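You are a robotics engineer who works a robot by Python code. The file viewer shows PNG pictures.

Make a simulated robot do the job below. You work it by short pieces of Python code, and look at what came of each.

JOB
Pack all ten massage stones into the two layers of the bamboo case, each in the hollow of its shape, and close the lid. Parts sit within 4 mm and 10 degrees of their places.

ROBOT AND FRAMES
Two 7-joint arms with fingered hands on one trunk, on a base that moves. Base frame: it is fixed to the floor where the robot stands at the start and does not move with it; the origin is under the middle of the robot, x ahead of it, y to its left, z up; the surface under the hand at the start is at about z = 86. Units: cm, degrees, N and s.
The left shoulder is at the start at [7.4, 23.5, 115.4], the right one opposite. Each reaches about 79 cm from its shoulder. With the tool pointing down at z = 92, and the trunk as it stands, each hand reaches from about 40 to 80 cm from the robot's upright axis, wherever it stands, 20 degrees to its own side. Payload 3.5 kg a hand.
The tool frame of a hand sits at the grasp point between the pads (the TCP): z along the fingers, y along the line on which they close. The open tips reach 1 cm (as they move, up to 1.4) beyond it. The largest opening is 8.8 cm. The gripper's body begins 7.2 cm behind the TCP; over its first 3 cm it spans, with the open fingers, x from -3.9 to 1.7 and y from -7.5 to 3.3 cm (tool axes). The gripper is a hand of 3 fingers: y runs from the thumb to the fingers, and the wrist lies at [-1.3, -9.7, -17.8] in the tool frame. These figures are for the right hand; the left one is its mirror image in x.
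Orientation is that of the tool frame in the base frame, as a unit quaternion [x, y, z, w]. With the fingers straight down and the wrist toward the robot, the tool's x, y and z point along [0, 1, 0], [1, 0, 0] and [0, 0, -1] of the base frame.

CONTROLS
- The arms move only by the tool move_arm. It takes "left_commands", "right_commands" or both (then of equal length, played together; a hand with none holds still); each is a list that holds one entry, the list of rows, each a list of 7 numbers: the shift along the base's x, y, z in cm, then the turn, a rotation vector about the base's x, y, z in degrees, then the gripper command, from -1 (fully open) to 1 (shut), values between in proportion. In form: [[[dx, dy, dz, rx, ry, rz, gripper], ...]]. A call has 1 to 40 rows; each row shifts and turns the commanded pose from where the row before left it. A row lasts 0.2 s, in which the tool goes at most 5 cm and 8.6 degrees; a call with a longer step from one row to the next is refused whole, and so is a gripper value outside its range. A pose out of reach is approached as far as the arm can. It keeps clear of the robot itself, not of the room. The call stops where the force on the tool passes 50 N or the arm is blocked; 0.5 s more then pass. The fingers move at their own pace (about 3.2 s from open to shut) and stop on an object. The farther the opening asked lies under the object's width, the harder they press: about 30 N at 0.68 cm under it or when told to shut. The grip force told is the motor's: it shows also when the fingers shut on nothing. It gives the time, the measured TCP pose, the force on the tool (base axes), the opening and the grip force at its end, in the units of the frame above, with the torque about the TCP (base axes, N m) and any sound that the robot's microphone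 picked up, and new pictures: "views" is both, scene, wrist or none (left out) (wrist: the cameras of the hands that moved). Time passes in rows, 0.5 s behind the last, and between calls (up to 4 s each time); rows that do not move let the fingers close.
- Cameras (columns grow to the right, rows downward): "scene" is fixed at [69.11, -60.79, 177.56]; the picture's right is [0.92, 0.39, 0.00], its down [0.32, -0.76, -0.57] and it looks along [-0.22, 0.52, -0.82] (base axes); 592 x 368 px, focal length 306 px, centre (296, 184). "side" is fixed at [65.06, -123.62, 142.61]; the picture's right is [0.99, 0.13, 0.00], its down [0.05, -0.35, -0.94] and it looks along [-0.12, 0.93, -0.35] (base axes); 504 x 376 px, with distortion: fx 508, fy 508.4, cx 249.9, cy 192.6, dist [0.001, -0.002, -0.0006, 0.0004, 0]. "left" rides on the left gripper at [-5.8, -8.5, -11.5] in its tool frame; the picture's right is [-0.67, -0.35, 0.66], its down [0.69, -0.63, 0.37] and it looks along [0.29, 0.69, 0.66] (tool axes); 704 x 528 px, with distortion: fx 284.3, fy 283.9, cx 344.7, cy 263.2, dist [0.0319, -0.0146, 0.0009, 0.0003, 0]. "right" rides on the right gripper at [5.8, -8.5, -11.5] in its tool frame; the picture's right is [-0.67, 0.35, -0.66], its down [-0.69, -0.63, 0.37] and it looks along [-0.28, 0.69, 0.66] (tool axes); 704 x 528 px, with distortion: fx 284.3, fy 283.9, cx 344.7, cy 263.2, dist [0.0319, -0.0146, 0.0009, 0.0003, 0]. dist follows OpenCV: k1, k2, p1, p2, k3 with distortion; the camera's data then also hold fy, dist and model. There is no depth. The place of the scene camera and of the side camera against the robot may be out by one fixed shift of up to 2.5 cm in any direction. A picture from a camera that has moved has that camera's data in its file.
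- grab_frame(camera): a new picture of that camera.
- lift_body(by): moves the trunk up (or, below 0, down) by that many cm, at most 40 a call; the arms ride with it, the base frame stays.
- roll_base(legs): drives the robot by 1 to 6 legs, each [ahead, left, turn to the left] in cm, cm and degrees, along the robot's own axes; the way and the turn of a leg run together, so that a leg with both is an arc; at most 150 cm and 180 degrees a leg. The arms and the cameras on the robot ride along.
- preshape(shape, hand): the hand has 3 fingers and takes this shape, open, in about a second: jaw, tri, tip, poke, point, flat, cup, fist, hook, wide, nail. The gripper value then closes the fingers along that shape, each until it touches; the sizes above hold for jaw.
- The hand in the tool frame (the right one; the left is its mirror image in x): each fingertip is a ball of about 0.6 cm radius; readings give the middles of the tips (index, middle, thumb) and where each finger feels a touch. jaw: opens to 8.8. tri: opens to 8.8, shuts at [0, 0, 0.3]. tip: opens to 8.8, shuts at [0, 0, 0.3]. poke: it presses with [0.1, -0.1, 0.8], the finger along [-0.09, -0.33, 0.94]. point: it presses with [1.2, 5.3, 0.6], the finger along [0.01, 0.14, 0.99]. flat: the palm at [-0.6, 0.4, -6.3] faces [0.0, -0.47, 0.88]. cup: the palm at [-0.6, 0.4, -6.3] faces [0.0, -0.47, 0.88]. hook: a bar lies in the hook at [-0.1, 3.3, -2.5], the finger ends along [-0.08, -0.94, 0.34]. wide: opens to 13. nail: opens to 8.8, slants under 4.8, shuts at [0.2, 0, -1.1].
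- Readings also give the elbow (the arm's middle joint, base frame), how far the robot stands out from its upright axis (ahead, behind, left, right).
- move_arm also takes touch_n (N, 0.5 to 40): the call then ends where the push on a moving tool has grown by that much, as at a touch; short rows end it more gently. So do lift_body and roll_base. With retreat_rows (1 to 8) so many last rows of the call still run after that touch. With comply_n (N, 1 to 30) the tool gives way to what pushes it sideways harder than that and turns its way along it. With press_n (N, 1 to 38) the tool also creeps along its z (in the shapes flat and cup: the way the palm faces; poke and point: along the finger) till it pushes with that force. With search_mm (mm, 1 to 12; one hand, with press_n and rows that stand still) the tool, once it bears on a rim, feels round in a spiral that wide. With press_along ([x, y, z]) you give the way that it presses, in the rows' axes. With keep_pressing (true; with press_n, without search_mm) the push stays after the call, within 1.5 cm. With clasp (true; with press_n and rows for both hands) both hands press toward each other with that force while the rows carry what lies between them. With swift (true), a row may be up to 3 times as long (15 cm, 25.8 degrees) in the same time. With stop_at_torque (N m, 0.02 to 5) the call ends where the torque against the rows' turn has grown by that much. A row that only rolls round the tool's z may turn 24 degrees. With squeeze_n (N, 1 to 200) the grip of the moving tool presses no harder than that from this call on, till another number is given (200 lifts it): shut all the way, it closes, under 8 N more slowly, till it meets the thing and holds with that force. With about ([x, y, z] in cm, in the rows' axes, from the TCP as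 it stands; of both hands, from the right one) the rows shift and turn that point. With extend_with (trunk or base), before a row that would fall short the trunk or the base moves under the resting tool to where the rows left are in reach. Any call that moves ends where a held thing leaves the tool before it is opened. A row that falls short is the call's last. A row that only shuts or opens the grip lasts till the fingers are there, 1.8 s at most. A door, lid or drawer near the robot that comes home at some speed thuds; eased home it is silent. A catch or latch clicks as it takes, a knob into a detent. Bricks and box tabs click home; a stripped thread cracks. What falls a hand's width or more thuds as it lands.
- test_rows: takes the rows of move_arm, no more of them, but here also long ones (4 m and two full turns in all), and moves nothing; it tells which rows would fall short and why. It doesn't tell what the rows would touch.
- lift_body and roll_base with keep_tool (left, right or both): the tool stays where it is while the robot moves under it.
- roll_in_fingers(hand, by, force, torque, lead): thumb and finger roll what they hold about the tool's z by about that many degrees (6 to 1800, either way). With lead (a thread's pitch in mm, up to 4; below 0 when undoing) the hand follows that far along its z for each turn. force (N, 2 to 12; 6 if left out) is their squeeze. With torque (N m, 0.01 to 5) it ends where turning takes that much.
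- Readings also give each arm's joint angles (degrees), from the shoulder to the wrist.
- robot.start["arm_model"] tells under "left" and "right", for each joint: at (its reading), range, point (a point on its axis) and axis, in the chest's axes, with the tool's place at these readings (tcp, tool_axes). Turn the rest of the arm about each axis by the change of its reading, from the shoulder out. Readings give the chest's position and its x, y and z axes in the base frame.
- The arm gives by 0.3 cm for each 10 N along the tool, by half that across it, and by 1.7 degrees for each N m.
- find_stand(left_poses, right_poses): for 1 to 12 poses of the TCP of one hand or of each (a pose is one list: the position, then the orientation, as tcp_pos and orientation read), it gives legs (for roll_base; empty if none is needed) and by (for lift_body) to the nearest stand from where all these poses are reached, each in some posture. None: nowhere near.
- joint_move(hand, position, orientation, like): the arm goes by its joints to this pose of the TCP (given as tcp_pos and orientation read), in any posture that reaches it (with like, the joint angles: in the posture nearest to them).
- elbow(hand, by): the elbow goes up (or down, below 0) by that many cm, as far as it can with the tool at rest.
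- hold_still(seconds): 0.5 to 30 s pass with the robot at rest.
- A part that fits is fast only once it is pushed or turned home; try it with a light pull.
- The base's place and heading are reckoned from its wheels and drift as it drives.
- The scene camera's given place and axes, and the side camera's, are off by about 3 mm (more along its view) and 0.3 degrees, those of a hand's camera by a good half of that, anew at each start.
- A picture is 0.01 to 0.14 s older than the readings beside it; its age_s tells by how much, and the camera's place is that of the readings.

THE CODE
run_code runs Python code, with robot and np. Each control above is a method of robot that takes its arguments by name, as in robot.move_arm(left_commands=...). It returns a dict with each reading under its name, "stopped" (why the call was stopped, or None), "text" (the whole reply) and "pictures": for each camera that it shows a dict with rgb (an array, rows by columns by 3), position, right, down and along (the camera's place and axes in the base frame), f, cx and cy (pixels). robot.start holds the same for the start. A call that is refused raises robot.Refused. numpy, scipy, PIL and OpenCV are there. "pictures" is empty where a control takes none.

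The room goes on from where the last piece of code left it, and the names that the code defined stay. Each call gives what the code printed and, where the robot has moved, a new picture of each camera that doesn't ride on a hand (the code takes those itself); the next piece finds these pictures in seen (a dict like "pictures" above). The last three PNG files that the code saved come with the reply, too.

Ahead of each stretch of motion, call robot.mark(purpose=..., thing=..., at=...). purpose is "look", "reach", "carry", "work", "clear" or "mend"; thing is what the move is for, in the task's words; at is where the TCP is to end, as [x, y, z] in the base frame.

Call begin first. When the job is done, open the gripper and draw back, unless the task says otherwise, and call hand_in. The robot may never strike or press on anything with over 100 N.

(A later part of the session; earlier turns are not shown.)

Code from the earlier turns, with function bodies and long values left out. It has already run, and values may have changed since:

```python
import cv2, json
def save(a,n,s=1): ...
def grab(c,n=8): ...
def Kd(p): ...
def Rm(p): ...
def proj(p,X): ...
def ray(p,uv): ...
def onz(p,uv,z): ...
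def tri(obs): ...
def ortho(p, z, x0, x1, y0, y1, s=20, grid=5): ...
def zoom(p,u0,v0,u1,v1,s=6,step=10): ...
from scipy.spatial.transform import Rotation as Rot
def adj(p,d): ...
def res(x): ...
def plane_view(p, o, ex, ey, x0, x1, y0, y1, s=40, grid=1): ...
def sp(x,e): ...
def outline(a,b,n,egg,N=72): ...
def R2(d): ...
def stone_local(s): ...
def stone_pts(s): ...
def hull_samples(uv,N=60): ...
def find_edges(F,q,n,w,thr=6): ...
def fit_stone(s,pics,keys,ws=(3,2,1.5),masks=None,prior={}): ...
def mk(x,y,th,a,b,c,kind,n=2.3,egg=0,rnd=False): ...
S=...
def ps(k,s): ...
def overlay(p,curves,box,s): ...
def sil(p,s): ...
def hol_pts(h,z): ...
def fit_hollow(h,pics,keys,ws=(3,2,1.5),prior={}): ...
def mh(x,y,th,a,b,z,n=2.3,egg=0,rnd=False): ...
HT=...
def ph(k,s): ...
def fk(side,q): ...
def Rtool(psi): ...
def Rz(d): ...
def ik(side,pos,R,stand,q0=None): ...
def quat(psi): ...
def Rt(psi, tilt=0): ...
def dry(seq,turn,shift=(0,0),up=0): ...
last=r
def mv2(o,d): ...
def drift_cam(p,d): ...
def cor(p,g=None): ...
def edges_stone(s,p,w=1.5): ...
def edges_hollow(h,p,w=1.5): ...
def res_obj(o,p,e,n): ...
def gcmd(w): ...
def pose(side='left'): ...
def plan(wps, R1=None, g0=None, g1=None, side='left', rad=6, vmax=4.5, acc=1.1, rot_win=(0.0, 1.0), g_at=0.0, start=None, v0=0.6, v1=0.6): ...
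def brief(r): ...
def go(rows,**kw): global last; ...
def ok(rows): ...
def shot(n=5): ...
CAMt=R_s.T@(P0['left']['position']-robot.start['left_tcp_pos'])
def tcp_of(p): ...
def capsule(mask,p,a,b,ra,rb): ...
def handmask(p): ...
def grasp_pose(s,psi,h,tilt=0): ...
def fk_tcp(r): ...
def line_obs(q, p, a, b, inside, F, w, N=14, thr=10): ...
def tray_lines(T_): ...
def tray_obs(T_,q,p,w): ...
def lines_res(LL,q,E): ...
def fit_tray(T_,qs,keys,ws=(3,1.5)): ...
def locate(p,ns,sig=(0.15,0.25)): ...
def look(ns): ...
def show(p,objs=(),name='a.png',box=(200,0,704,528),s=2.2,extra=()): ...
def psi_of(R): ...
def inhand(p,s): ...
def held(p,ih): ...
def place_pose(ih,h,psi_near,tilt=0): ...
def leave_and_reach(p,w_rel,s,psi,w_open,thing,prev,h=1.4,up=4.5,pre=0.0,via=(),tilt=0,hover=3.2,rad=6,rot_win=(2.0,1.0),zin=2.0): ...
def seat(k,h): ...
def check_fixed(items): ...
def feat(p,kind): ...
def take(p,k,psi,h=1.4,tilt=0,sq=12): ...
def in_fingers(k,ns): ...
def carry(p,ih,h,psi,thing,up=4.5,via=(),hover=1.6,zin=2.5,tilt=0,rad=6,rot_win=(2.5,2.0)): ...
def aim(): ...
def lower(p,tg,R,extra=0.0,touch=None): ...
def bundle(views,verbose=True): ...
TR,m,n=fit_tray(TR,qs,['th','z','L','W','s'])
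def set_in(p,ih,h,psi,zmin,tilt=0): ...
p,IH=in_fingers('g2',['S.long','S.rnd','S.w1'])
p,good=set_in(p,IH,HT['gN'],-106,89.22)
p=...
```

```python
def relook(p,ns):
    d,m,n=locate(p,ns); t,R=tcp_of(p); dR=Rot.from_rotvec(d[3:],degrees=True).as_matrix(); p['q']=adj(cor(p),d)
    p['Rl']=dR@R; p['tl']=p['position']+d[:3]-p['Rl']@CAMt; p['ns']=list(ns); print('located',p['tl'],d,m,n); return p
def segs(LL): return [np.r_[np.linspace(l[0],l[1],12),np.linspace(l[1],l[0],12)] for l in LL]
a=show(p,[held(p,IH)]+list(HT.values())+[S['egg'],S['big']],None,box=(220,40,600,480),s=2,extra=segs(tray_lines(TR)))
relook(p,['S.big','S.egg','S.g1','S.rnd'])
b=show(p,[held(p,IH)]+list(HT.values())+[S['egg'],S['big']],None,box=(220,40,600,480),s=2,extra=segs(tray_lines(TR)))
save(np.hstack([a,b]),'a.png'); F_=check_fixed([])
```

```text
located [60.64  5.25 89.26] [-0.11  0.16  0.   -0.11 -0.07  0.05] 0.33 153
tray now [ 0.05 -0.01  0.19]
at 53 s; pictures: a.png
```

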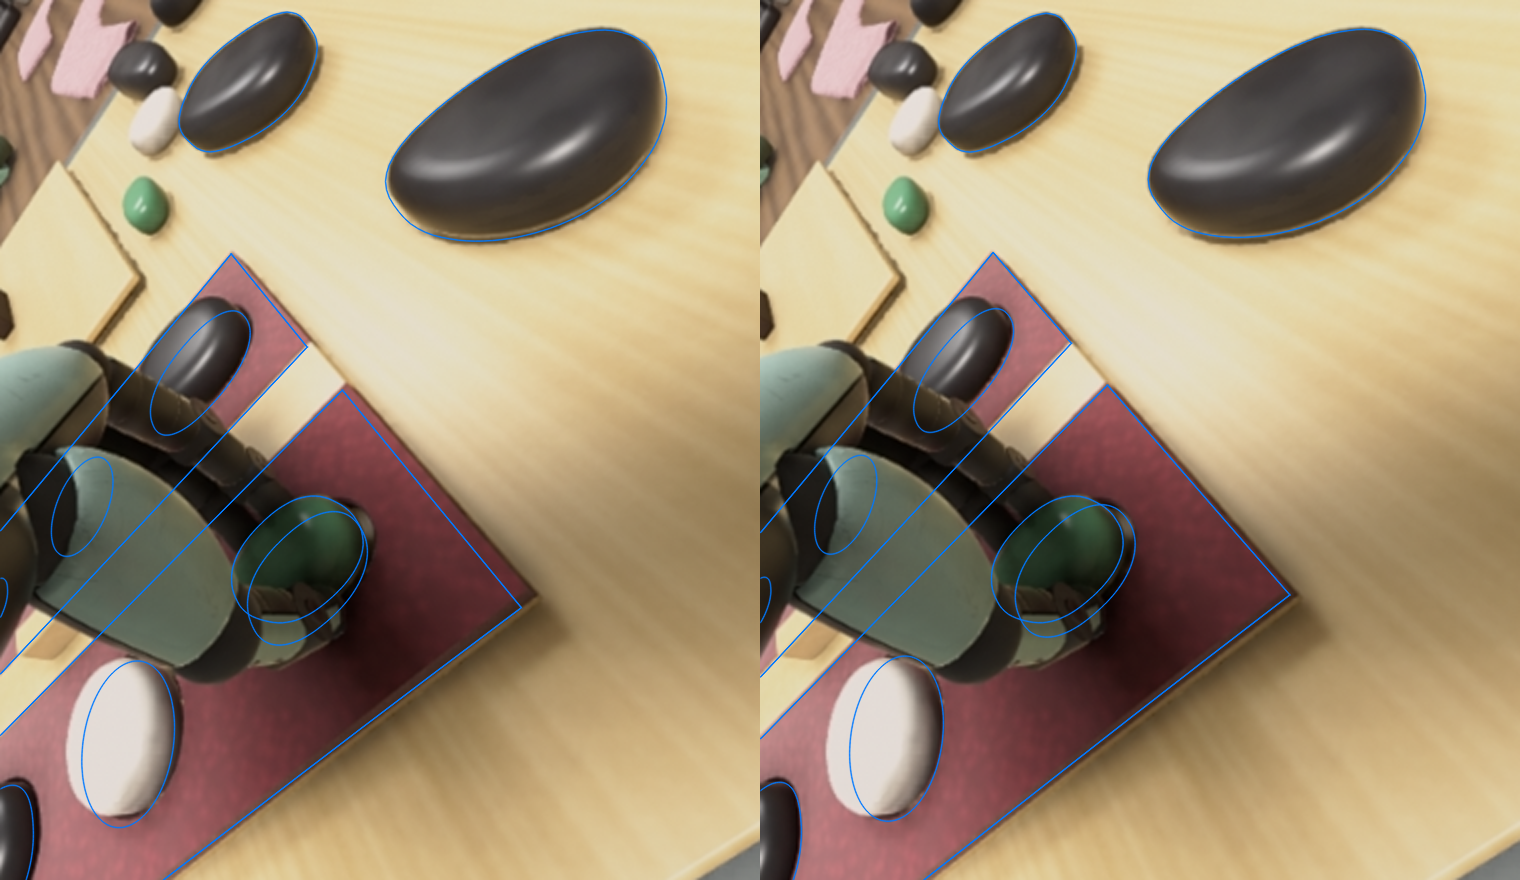

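```python
def stone_mask(q,p,grow=7):
    m=np.zeros(p['rgb'].shape[:2],np.uint8)
    for s in S.values():
        uv=proj(q,stone_pts(s))
        if uv.min()>-800 and uv.max()<1600: cv2.fillConvexPoly(m,cv2.convexHull(uv.astype(np.int32)),1)
    m=cv2.dilate(m,np.ones((2*grow+1,2*grow+1),np.uint8))
    return m|p['mask'] if 'mask' in p else m
_tray_obs=tray_obs
def tray_obs(T_,q,p,w): return _tray_obs(T_,q,{**p,'mask':stone_mask(q,p,7 if p['name']=='left' else 2)},w)
print(locate(p,['tray','S.big','S.egg','S.g1','S.rnd']))
if leave_and_reach(p,3.1,S['g1'],S['g1']['th']-180,4.7,'second green massage stone','green massage stone',up=5.5):
    seat('g2',HT['gN'])
    p=look(['S.long','S.rnd','S.g1','S.big']); show(p,list(S.values()))
```

```text
(array([-0.04,  0.18, -0.01, -0.06,  0.13,  0.04]), 0.27, 169)
t 54.3 stop None | pos [60.83, 5.02, 89.3] F [-0.4, -0.3, 0.3] T [-0.02, -0.03, 0.0] w 3.0 ff 0.0 
   tips [[-0.48, 2.15, 0.43], [0.88, 2.12, 0.34], [-0.04, -2.22, 0.37]] q [58.6, 57.0, -40.7, 71.5, 135.5, -96.0, -42.9] el [39.78, 29.48, 106.61]
    left_mean force [-0.11, 0.47, -0.13]
    right_mean force [-0.12, -0.28, 0.08]
    left joints allow a turn about the tool's z of [60.0, -160.0]
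t 57.7 stop None | pos [51.27, -18.89, 91.73] F [0.5, -0.5, 1.1] T [0.02, -0.03, -0.03] w 4.5 ff 0.1 
   tips [[-0.51, 2.91, 0.41], [0.88, 2.88, 0.39], [-0.05, -2.95, 0.33]] q [73.4, 32.4, -50.9, 75.3, 121.2, -87.7, -23.7] el [43.35, 14.7, 106.31]
    left joints allow a turn about the tool's z of [60.0, -140.0]
look: read [ 51.27 -18.89  91.73] cam [ 51.41 -18.85  91.75] located [ 51.39 -18.72  91.71] aim [ 51.42 -18.8   91.77] d [ 0.02  0.15 -0.05 -0.1   0.07 -0.14] 0.18 158
at 58 s; pictures: scene, side, a.png
```

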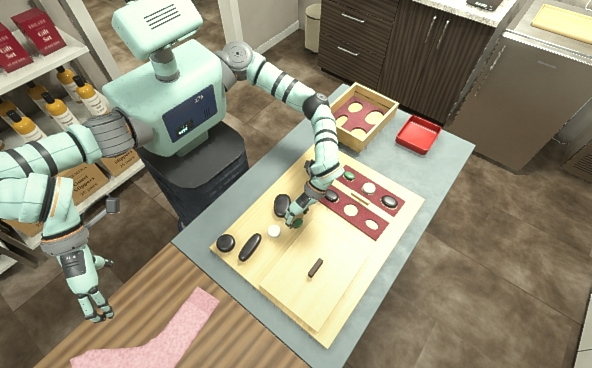

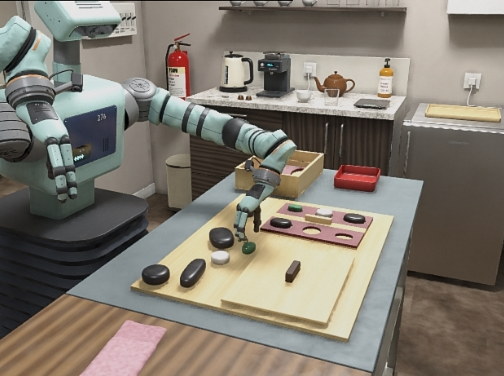

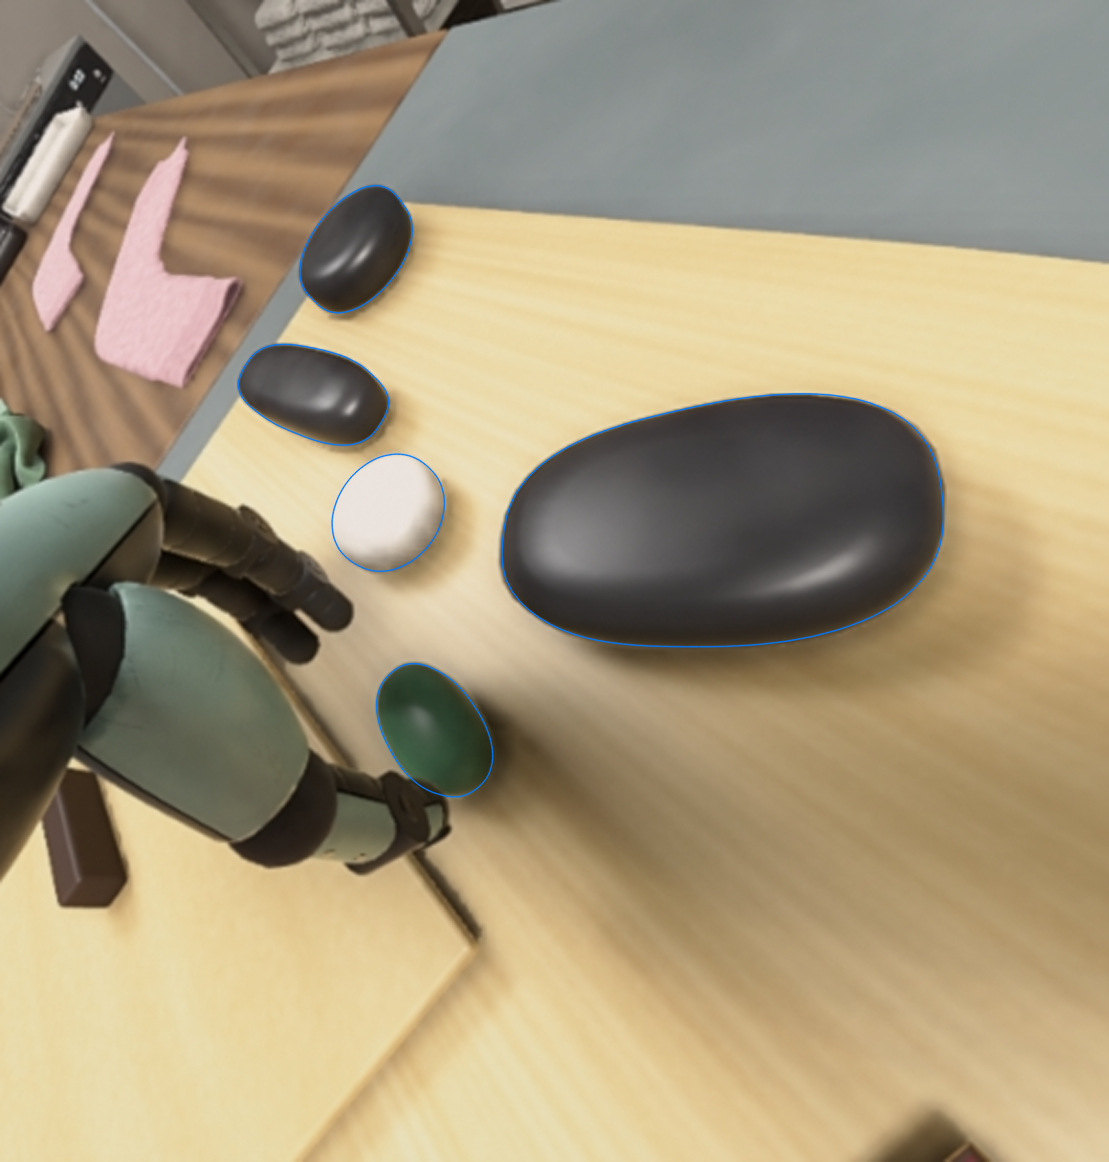

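```python
take(p,'g1',S['g1']['th']-182,h=1.4,sq=9)
p,IH=in_fingers('g1',['S.long','S.rnd','S.big'])
show(p,[held(p,IH)],'b.png',box=(280,220,460,420),s=4)
if None not in last.get('left_touch',[None]) and 2.8<last['left_gripper_width']<4.0:
    if carry(p,IH,HT['gF'],-18,'second green massage stone',up=5.5,zin=3.2,rot_win=(2.5,1.5)):
        p=look(['tray','T.wR','T.gF']); ps('held',held(p,IH)); show(p,[held(p,IH)]+list(HT.values())+[S['g2'],S['ov2'],S['ov1'],S['w2']],extra=segs(tray_lines(TR)))
```

```text
t 60.1 stop None | pos [51.43, -19.03, 88.52] F [-0.1, 0.2, 1.2] T [0.01, 0.01, 0.0] w 3.28 ff 7.1 
   tips [[-0.55, 2.41, 0.36], [1.04, 2.17, 0.35], [-0.02, -2.34, 0.13]] q [71.2, 29.8, -51.3, 71.8, 119.8, -87.5, -29.1] el [42.74, 14.15, 104.74]
    left_touch [[-0.51, 1.96, 0.35], [0.57, 1.91, 0.28], [-0.04, -1.92, 0.23]]
    left joints allow a turn about the tool's z of [50.0, -140.0]
look: read [ 51.43 -19.03  88.52] cam [ 51.39 -19.    88.62] located [ 51.33 -18.85  88.47] aim [ 51.39 -18.96  88.59] d [-0.04  0.21 -0.19 -0.27  0.08  0.02] 0.19 123
moved [-0.13 -0.02  0.97] 29 0.2 in hand [0.01 0.04 0.49] 183.0
t 63.7 stop None | pos [73.41, -9.55, 90.6] F [0.3, -0.5, -0.7] T [0.0, 0.0, -0.04] w 3.06 ff 9.5 
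   tips [[-0.52, 2.29, 0.35], [0.88, 2.06, 0.24], [-0.01, -2.25, 0.27]] q [79.1, 35.9, -59.1, 55.4, 73.0, -68.5, 55.3] el [44.25, 15.12, 109.36]
    left_touch [[-0.34, 1.99, 0.34], [0.6, 1.8, 0.34], [-0.14, -1.88, 0.25]]
    left joints allow a turn about the tool's z of [40.0, -50.0]
target [73.46 -9.47 88.98]
look: read [73.41 -9.55 90.6 ] cam [73.55 -9.34 90.54] located [73.58 -9.39 90.62] aim [73.45 -9.44 90.57] d [ 0.03 -0.02  0.09  0.05  0.07 -0.23] 0.14 53
held x=73.62 y=-9.40 th=163.02 a=1.97 b=1.26 c=1.15 n=2.33 egg=0.00 m=3.03 z0=88.98 rms=0.20 ne=29.00
at 64 s; pictures: scene, side, b.png, a.png
```

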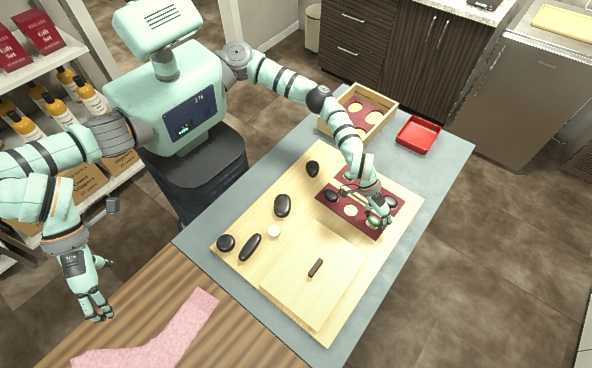

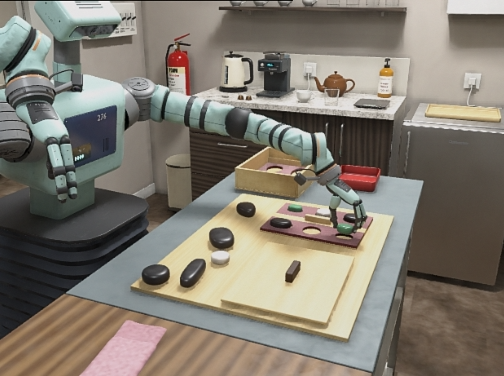

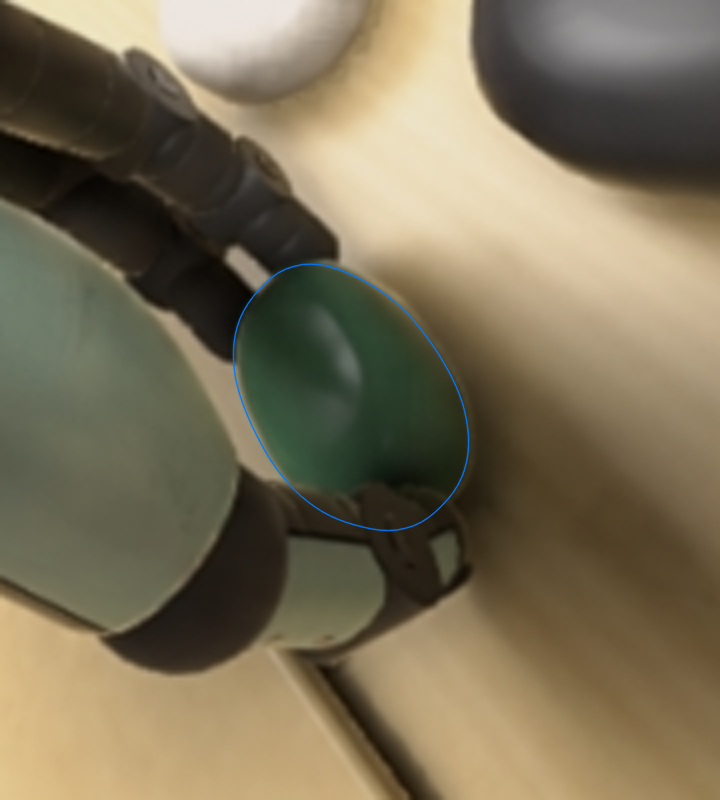

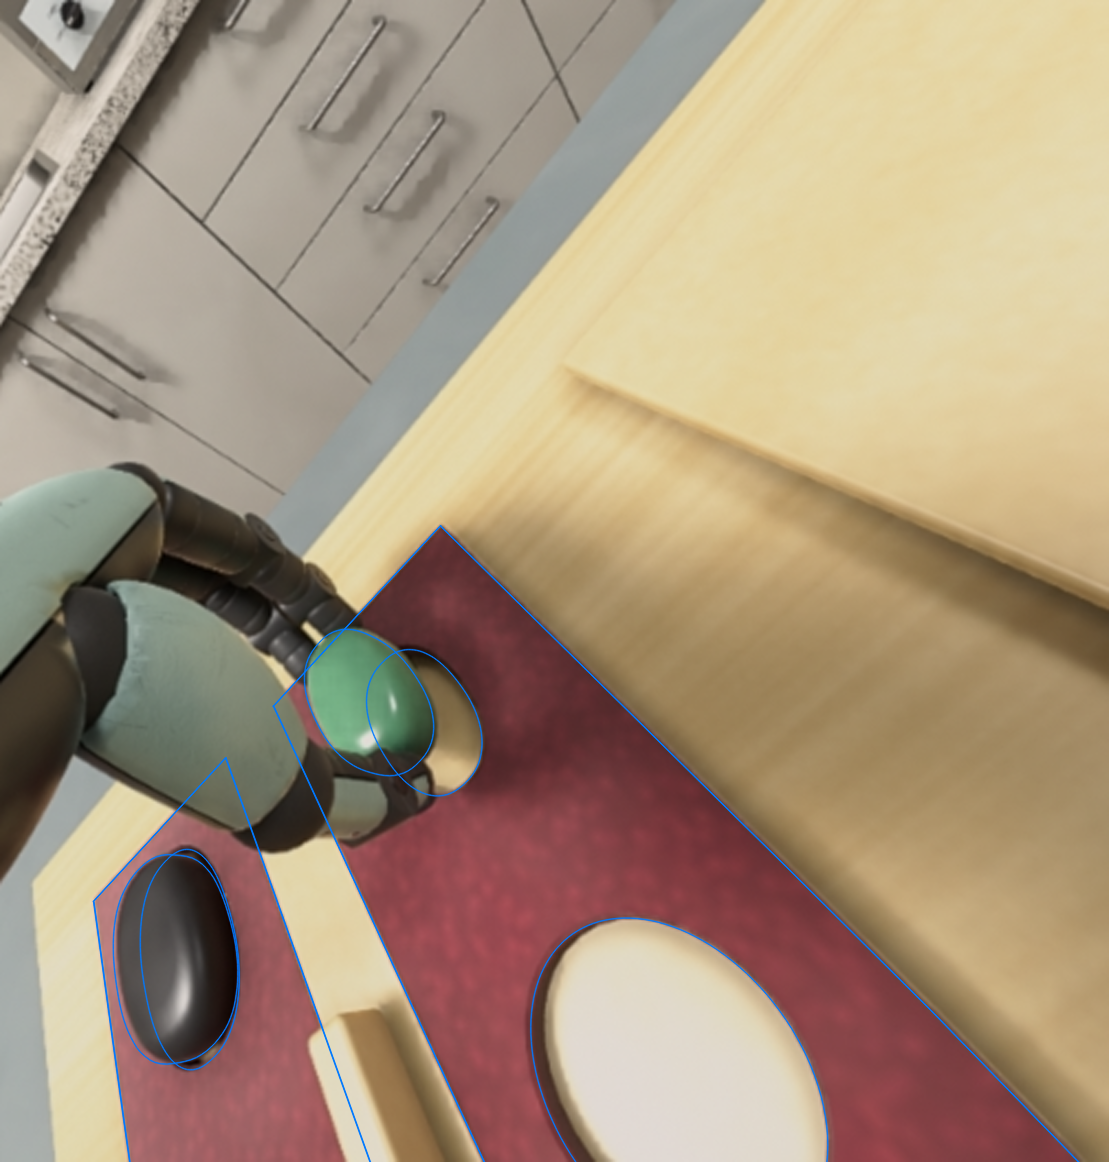

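```python
IH['c'][0]=-0.03
p,good=set_in(p,IH,HT['gF'],-18,89.22)
show(p,[held(p,IH),HT['gF']],'b.png',box=(280,220,460,420),s=4)
if good and leave_and_reach(p,4.4,S['w1'],-35,5.3,'second white round massage stone','second green massage stone',up=5.5,h=1.5):
    seat('g1',HT['gF'])
    p=look(['S.long','S.rnd','S.w1','S.big']); show(p,list(S.values()))
```

```text
t 65.1 stop None | pos [73.31, -9.55, 89.16] F [-1.0, 0.3, -0.3] T [0.0, 0.01, -0.03] w 3.06 ff 9.4 
   tips [[-0.52, 2.29, 0.35], [0.88, 2.06, 0.24], [-0.01, -2.25, 0.27]] q [78.0, 35.1, -59.4, 54.8, 71.4, -66.8, 55.6] el [43.75, 15.15, 108.95]
    left_mean force [-0.12, 0.07, -0.15]
    left_touch [[-0.35, 1.97, 0.39], [0.61, 1.84, 0.39], [-0.05, -1.89, 0.27]]
    right_mean force [0.05, 0.29, 0.28]
    left joints allow a turn about the tool's z of [40.0, -50.0]
look: read [73.31 -9.55 89.16] cam [73.55 -9.61 89.18] located [73.46 -9.55 89.22] aim [73.34 -9.48 89.17] d [-0.07  0.07  0.08  0.04  0.19 -0.14] 0.2 50
error [-0.01 -0.12  0.24] 0.0
t 66.3 stop None | pos [73.31, -9.56, 89.17] F [-0.5, 0.6, -0.1] T [0.04, -0.02, 0.03] w 4.32 ff 0.0 
   tips [[-0.56, 2.86, 0.38], [0.94, 2.79, 0.46], [0.13, -2.96, 0.3]] q [78.0, 35.1, -59.4, 54.8, 71.4, -66.8, 55.7] el [43.75, 15.15, 108.95]
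    left_mean force [-0.27, 0.06, 0.17]
    right_mean force [0.07, -0.28, 0.1]
    left joints allow a turn about the tool's z of [40.0, -50.0]
t 69.1 stop None | pos [45.67, -24.41, 91.88] F [-1.0, 0.8, 0.3] T [-0.01, -0.02, 0.03] w 5.42 ff 0.1 
   tips [[-0.55, 3.26, 0.44], [0.83, 3.2, 0.43], [0.03, -3.28, 0.33]] q [82.0, 27.6, -69.3, 101.9, 71.9, -97.3, 102.7] el [43.68, 10.73, 108.73]
    left joints allow a turn about the tool's z of [150.0, -70.0]
look: read [ 45.67 -24.41  91.88] cam [ 45.58 -24.51  91.78] located [ 45.7  -24.46  91.89] aim [ 45.75 -24.49  91.92] d [ 0.14  0.01  0.14  0.19  0.12 -0.02] 0.33 95
at 69 s; pictures: scene, side, b.png, a.png
```

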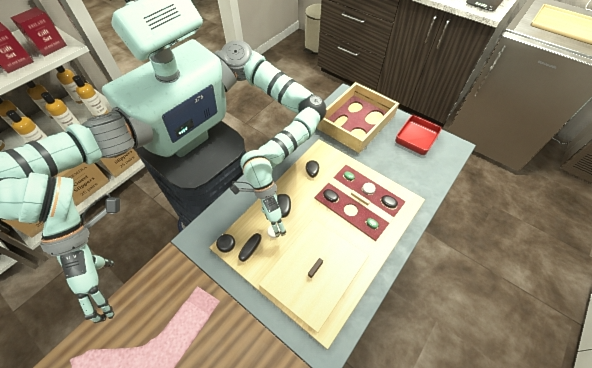

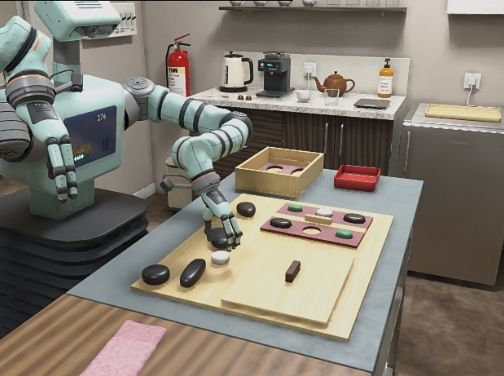

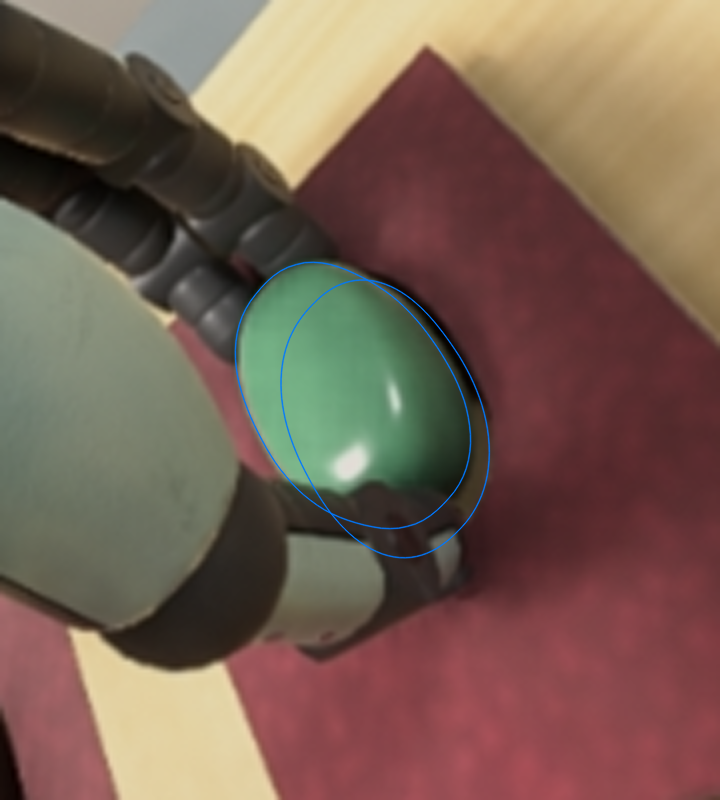

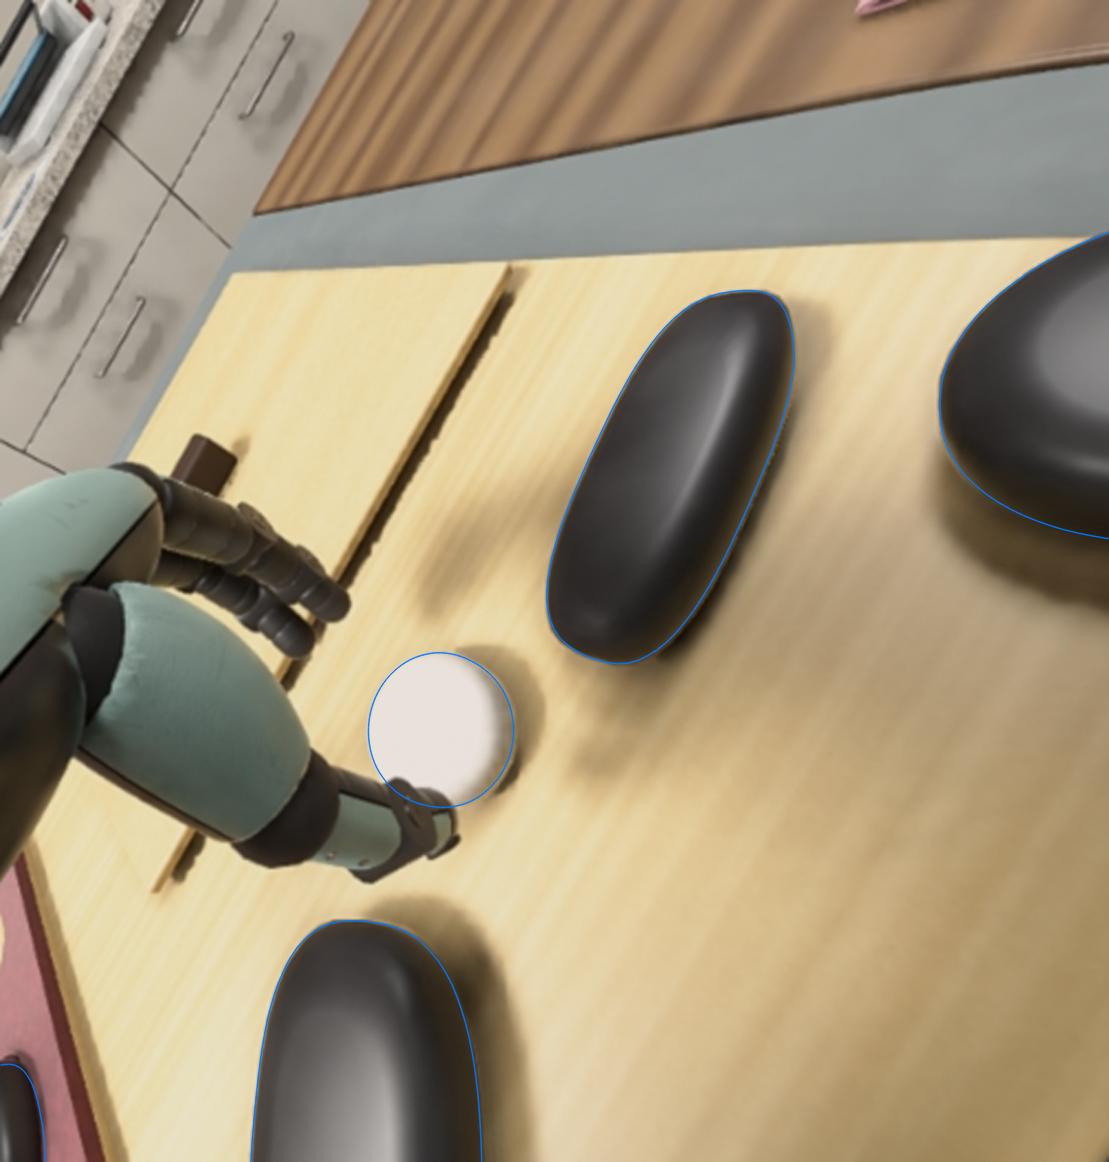

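```python
take(p,'w1',-35,h=1.5)
p,IH=in_fingers('w1',['S.long','S.rnd','S.big'])
show(p,[held(p,IH)],'b.png',box=(280,220,460,420),s=4)
if None not in last.get('left_touch',[None]) and 3.2<last['left_gripper_width']<4.4:
    if carry(p,IH,HT['wR'],-45,'second white round massage stone',up=6,zin=3.2):
        p=look(['tray','T.wR']); ps('held',held(p,IH)); show(p,[held(p,IH)]+list(HT.values())+[S['g2'],S['g1'],S['ov2'],S['ov1'],S['w2']],extra=segs(tray_lines(TR)))
```

```text
t 72.1 stop None | pos [45.68, -24.83, 88.69] F [0.2, 0.3, -0.7] T [0.03, 0.01, 0.02] w 3.58 ff 9.2 
   tips [[-0.47, 2.17, 0.33], [0.99, 2.24, 0.25], [0.02, -2.7, 0.32]] q [78.8, 26.0, -71.1, 99.6, 66.7, -93.9, 101.2] el [43.26, 10.48, 106.82]
    left_touch [[-0.44, 1.86, 0.28], [0.89, 1.86, 0.31], [-0.02, -2.3, 0.33]]
    left joints allow a turn about the tool's z of [140.0, -70.0]
look: read [ 45.68 -24.83  88.69] cam [ 45.72 -24.73  88.6 ] located [ 45.82 -24.69  88.75] aim [ 45.8  -24.62  88.72] d [ 0.08  0.02  0.12  0.1  -0.14  0.03] 0.28 61
moved [0.06 0.02] 19 0.16 in hand [ 0.21 -0.12  0.75] 35.5
t 74.9 stop None | pos [65.48, -7.33, 90.66] F [-0.4, 0.0, -0.7] T [-0.02, 0.02, -0.03] w 3.48 ff 12.0 
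   tips [[-0.47, 2.17, 0.33], [0.99, 2.24, 0.25], [0.02, -2.7, 0.32]] q [70.2, 50.2, -56.4, 81.9, 83.7, -65.8, 36.8] el [42.68, 23.71, 108.86]
    left_touch [[-0.57, 1.89, 0.21], [0.77, 1.85, 0.24], [0.02, -2.31, 0.3]]
    left joints allow a turn about the tool's z of [70.0, -110.0]
target [65.56 -7.36 89.26]
look: read [65.48 -7.33 90.66] cam [65.4  -7.32 90.67] located [65.38 -7.19 90.72] aim [65.55 -7.33 90.85] d [ 0.01  0.05  0.08  0.52  0.1  -0.13] 0.19 61
held x=65.44 y=-6.94 th=-9.28 a=2.13 b=2.13 c=1.16 n=2.00 egg=0.00 m=2.76 z0=88.80 rms=0.16 ne=19.00
at 75 s; pictures: scene, side, b.png, a.png
```

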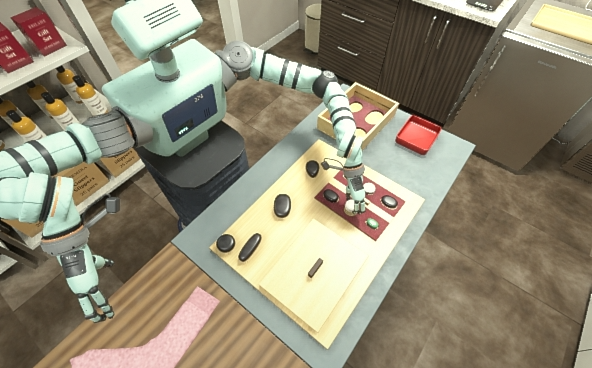

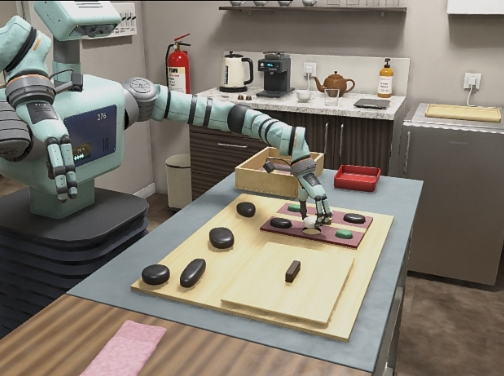

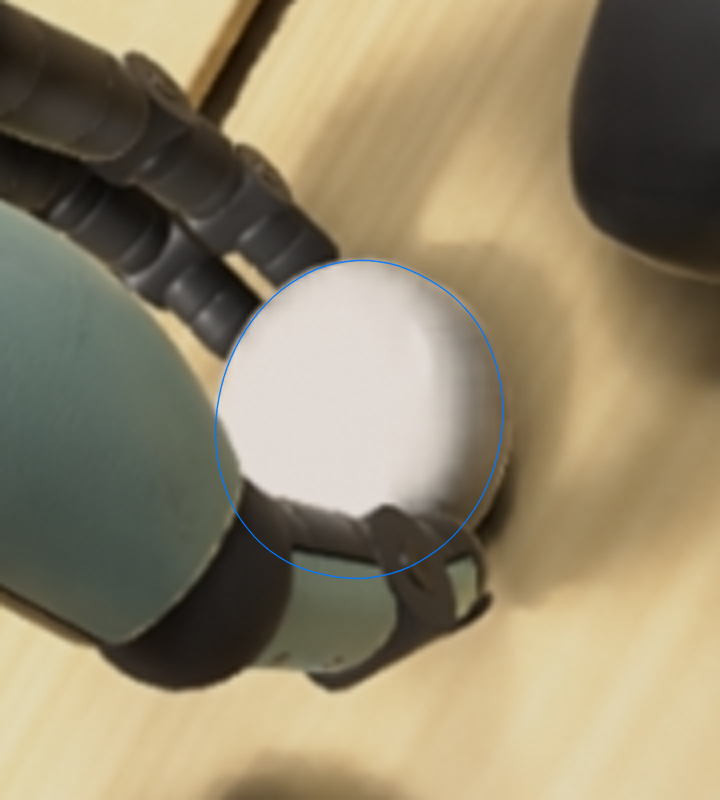

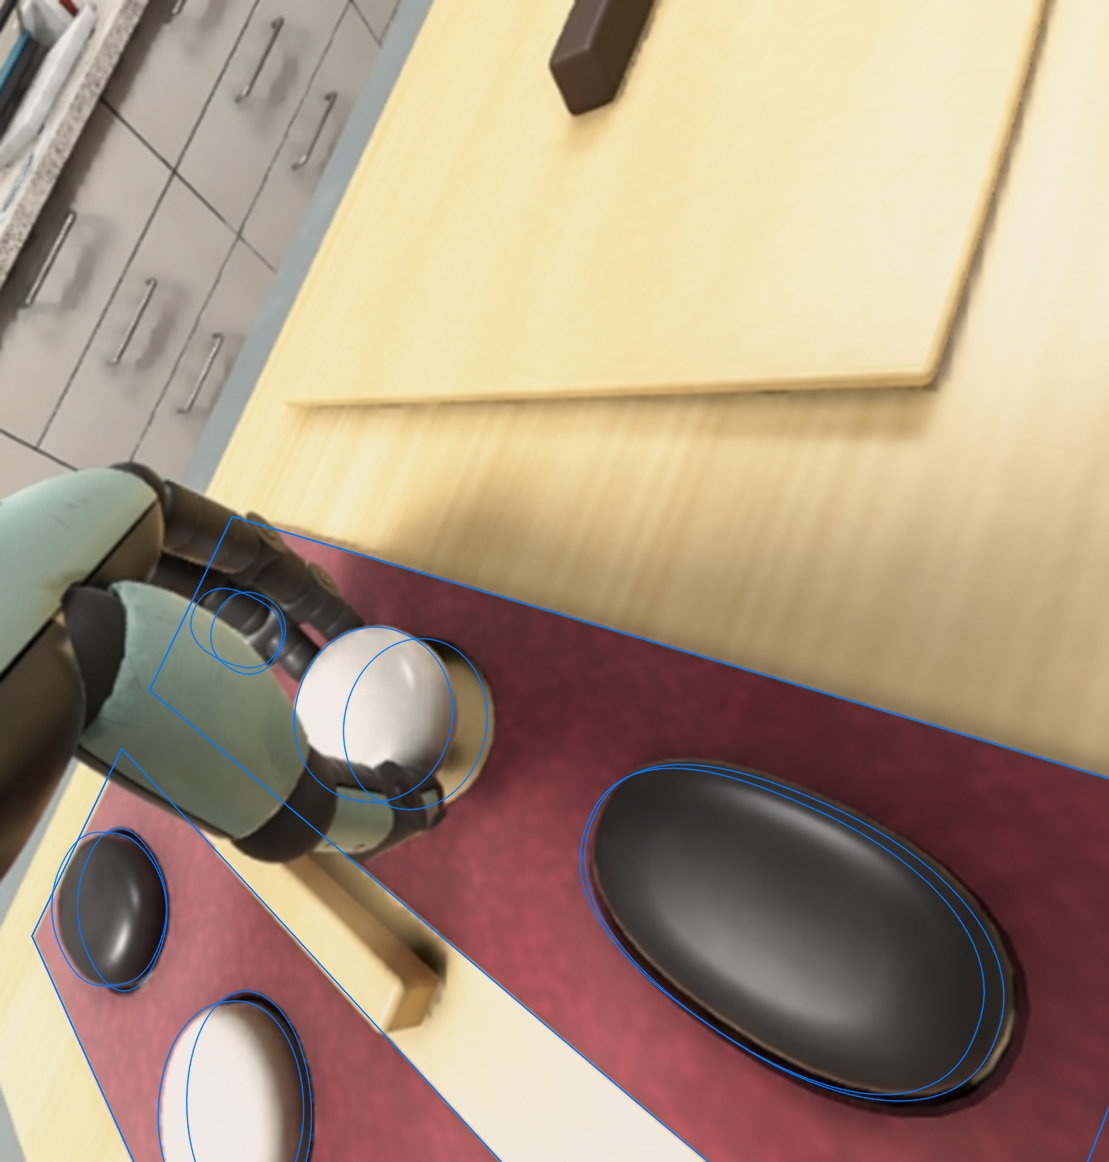

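```python
def edges_hollow(h,p,w=1.5):
    a=proj(p,hol_pts(h,h['z'])); b=proj(p,hol_pts(h,h['z']-h['d']))
    if a.min()<-300 or a.max()>1200: return None
    ar,it=cv2.intersectConvexConvex(cv2.convexHull(a.astype(np.float32)),cv2.convexHull(b.astype(np.float32)))
    if it is None: return None
    uv=it.reshape(-1,2); sc=max(1,np.ptp(uv,axis=0).mean()/30)
    q,n=hull_samples(uv,60); rgb=p['rgb'].astype(np.float32); H,W=rgb.shape[:2]
    e,ok_=find_edges(-rgb[...,1],q,n,w*sc,6)
    def col(x):
        ii=np.clip(np.round(x).astype(int),0,[W-1,H-1]); return rgb[ii[:,1],ii[:,0]]
    gap=np.maximum((a@n.T).max(0)-(e*n).sum(1),0); co=col(e+n*(gap[:,None]+3.5)); ci=col(e-n*2.5)
    ok_&=(co[:,0]>co[:,1]*1.2)&(co[:,2]>co[:,1]*0.85)&(ci[:,1]>co[:,1]*1.4)&(ci[:,0]>ci[:,1])&(ci[:,1]>ci[:,2])
    if 'mask' in p:
        ii=np.clip(np.round(e).astype(int),0,[W-1,H-1]); ok_&=p['mask'][ii[:,1],ii[:,0]]==0
    return (e[ok_],n[ok_]) if ok_.sum()>6 else None
HOLD=None
_handmask=handmask
def handmask(p):
    m=_handmask(p)
    if HOLD is not None:
        t,R=tcp_of(p); s=held({'tl':t,'Rl':R},HOLD); k=np.zeros_like(m)
        cv2.fillConvexPoly(k,cv2.convexHull(proj(cor(p),stone_pts(s)).astype(np.int32)),1); m|=cv2.dilate(k,np.ones((9,9),np.uint8))
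    return m
HOLD=IH; p['mask']=handmask(p)
relook(p,['tray','T.wR']); ps('held',held(p,IH)); show(p,[held(p,IH)]+list(HT.values())+[S['g2'],S['g1'],S['ov2'],S['ov1'],S['w2']],extra=segs(tray_lines(TR)));
```

```text
located [65.56 -7.22 90.74] [ 0.18  0.06  0.09  0.26  0.03 -0.11] 0.1 81
held x=65.62 y=-6.98 th=-9.26 a=2.13 b=2.13 c=1.16 n=2.00 egg=0.00 m=2.76 z0=88.83 rms=0.16 ne=19.00
at 75 s; pictures: a.png
```

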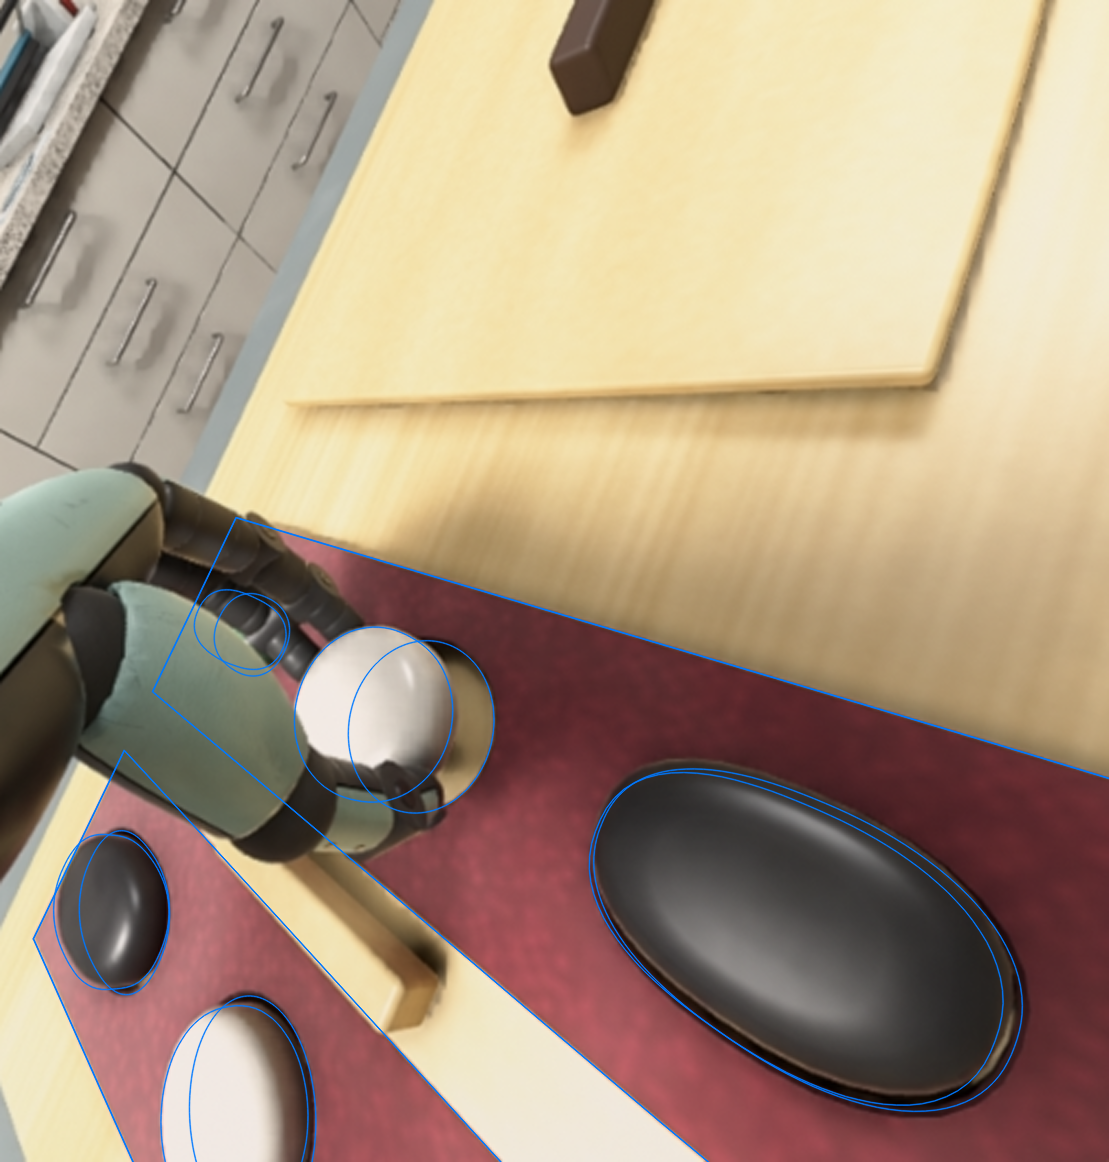

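```python
IH['c'][:2]=[0.17,-0.15]
p,good=set_in(p,IH,HT['wR'],-45,89.3)
show(p,[held(p,IH),HT['wR']],'b.png',box=(280,220,460,420),s=4)
if good and leave_and_reach(p,4.7,S['long'],S['long']['th']-90,4.7,'long black massage stone','second white round massage stone',up=5.5,h=1.7):
    seat('w1',HT['wR']); HOLD=None
    p=look(['S.long','S.rnd','S.big']); show(p,list(S.values()))
```

```text
t 76.5 stop None | pos [65.67, -7.58, 89.16] F [-0.1, 0.4, -0.4] T [0.03, 0.04, -0.03] w 3.48 ff 12.1 
   tips [[-0.47, 2.17, 0.33], [0.99, 2.24, 0.25], [0.02, -2.7, 0.32]] q [68.7, 49.3, -56.3, 81.1, 81.9, -63.4, 35.2] el [42.7, 23.73, 107.79]
    left_mean force [-0.09, -0.33, -0.83]
    left_touch [[-0.41, 1.92, 0.3], [0.82, 1.75, 0.32], [0.09, -2.34, 0.35]]
    right_mean force [-0.33, -0.31, -0.07]
    left joints allow a turn about the tool's z of [70.0, -120.0]
look: read [65.67 -7.58 89.16] cam [65.5  -7.46 89.3 ] located [65.61 -7.35 89.36] aim [65.6  -7.46 89.41] d [ 0.1   0.1   0.05  0.06 -0.05  0.01] 0.07 55
error [ 0.   -0.01  0.1 ] 0
t 77.8 stop None | pos [65.67, -7.58, 89.2] F [0.2, 0.4, -1.1] T [0.01, -0.03, 0.0] w 4.73 ff 0.1 
   tips [[-0.55, 2.88, 0.42], [0.97, 3.07, 0.45], [0.08, -3.03, 0.28]] q [68.8, 49.3, -56.3, 81.1, 81.9, -63.4, 35.2] el [42.7, 23.73, 107.79]
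    left_mean force [-0.28, -0.03, -0.56]
    right_mean force [0.14, -0.25, 0.03]
    left joints allow a turn about the tool's z of [70.0, -120.0]
t 80.8 stop None | pos [41.56, -32.41, 91.97] F [0.2, -0.3, -0.3] T [0.01, 0.02, 0.0] w 4.67 ff 0.0 
   tips [[-0.55, 2.88, 0.42], [0.89, 2.99, 0.41], [0.0, -3.0, 0.21]] q [93.0, 4.7, -74.8, 79.2, 84.2, -117.5, 140.4] el [38.83, -1.57, 111.15]
    left joints allow a turn about the tool's z of [150.0, -30.0]
look: read [ 41.56 -32.41  91.97] cam [ 41.4  -32.45  91.88] located [ 41.58 -32.37  91.95] aim [ 41.53 -32.34  92.05] d [ 0.01  0.05 -0.08  0.01 -0.9   0.1 ] 0.16 94
at 81 s; pictures: scene, side, b.png, a.png
```

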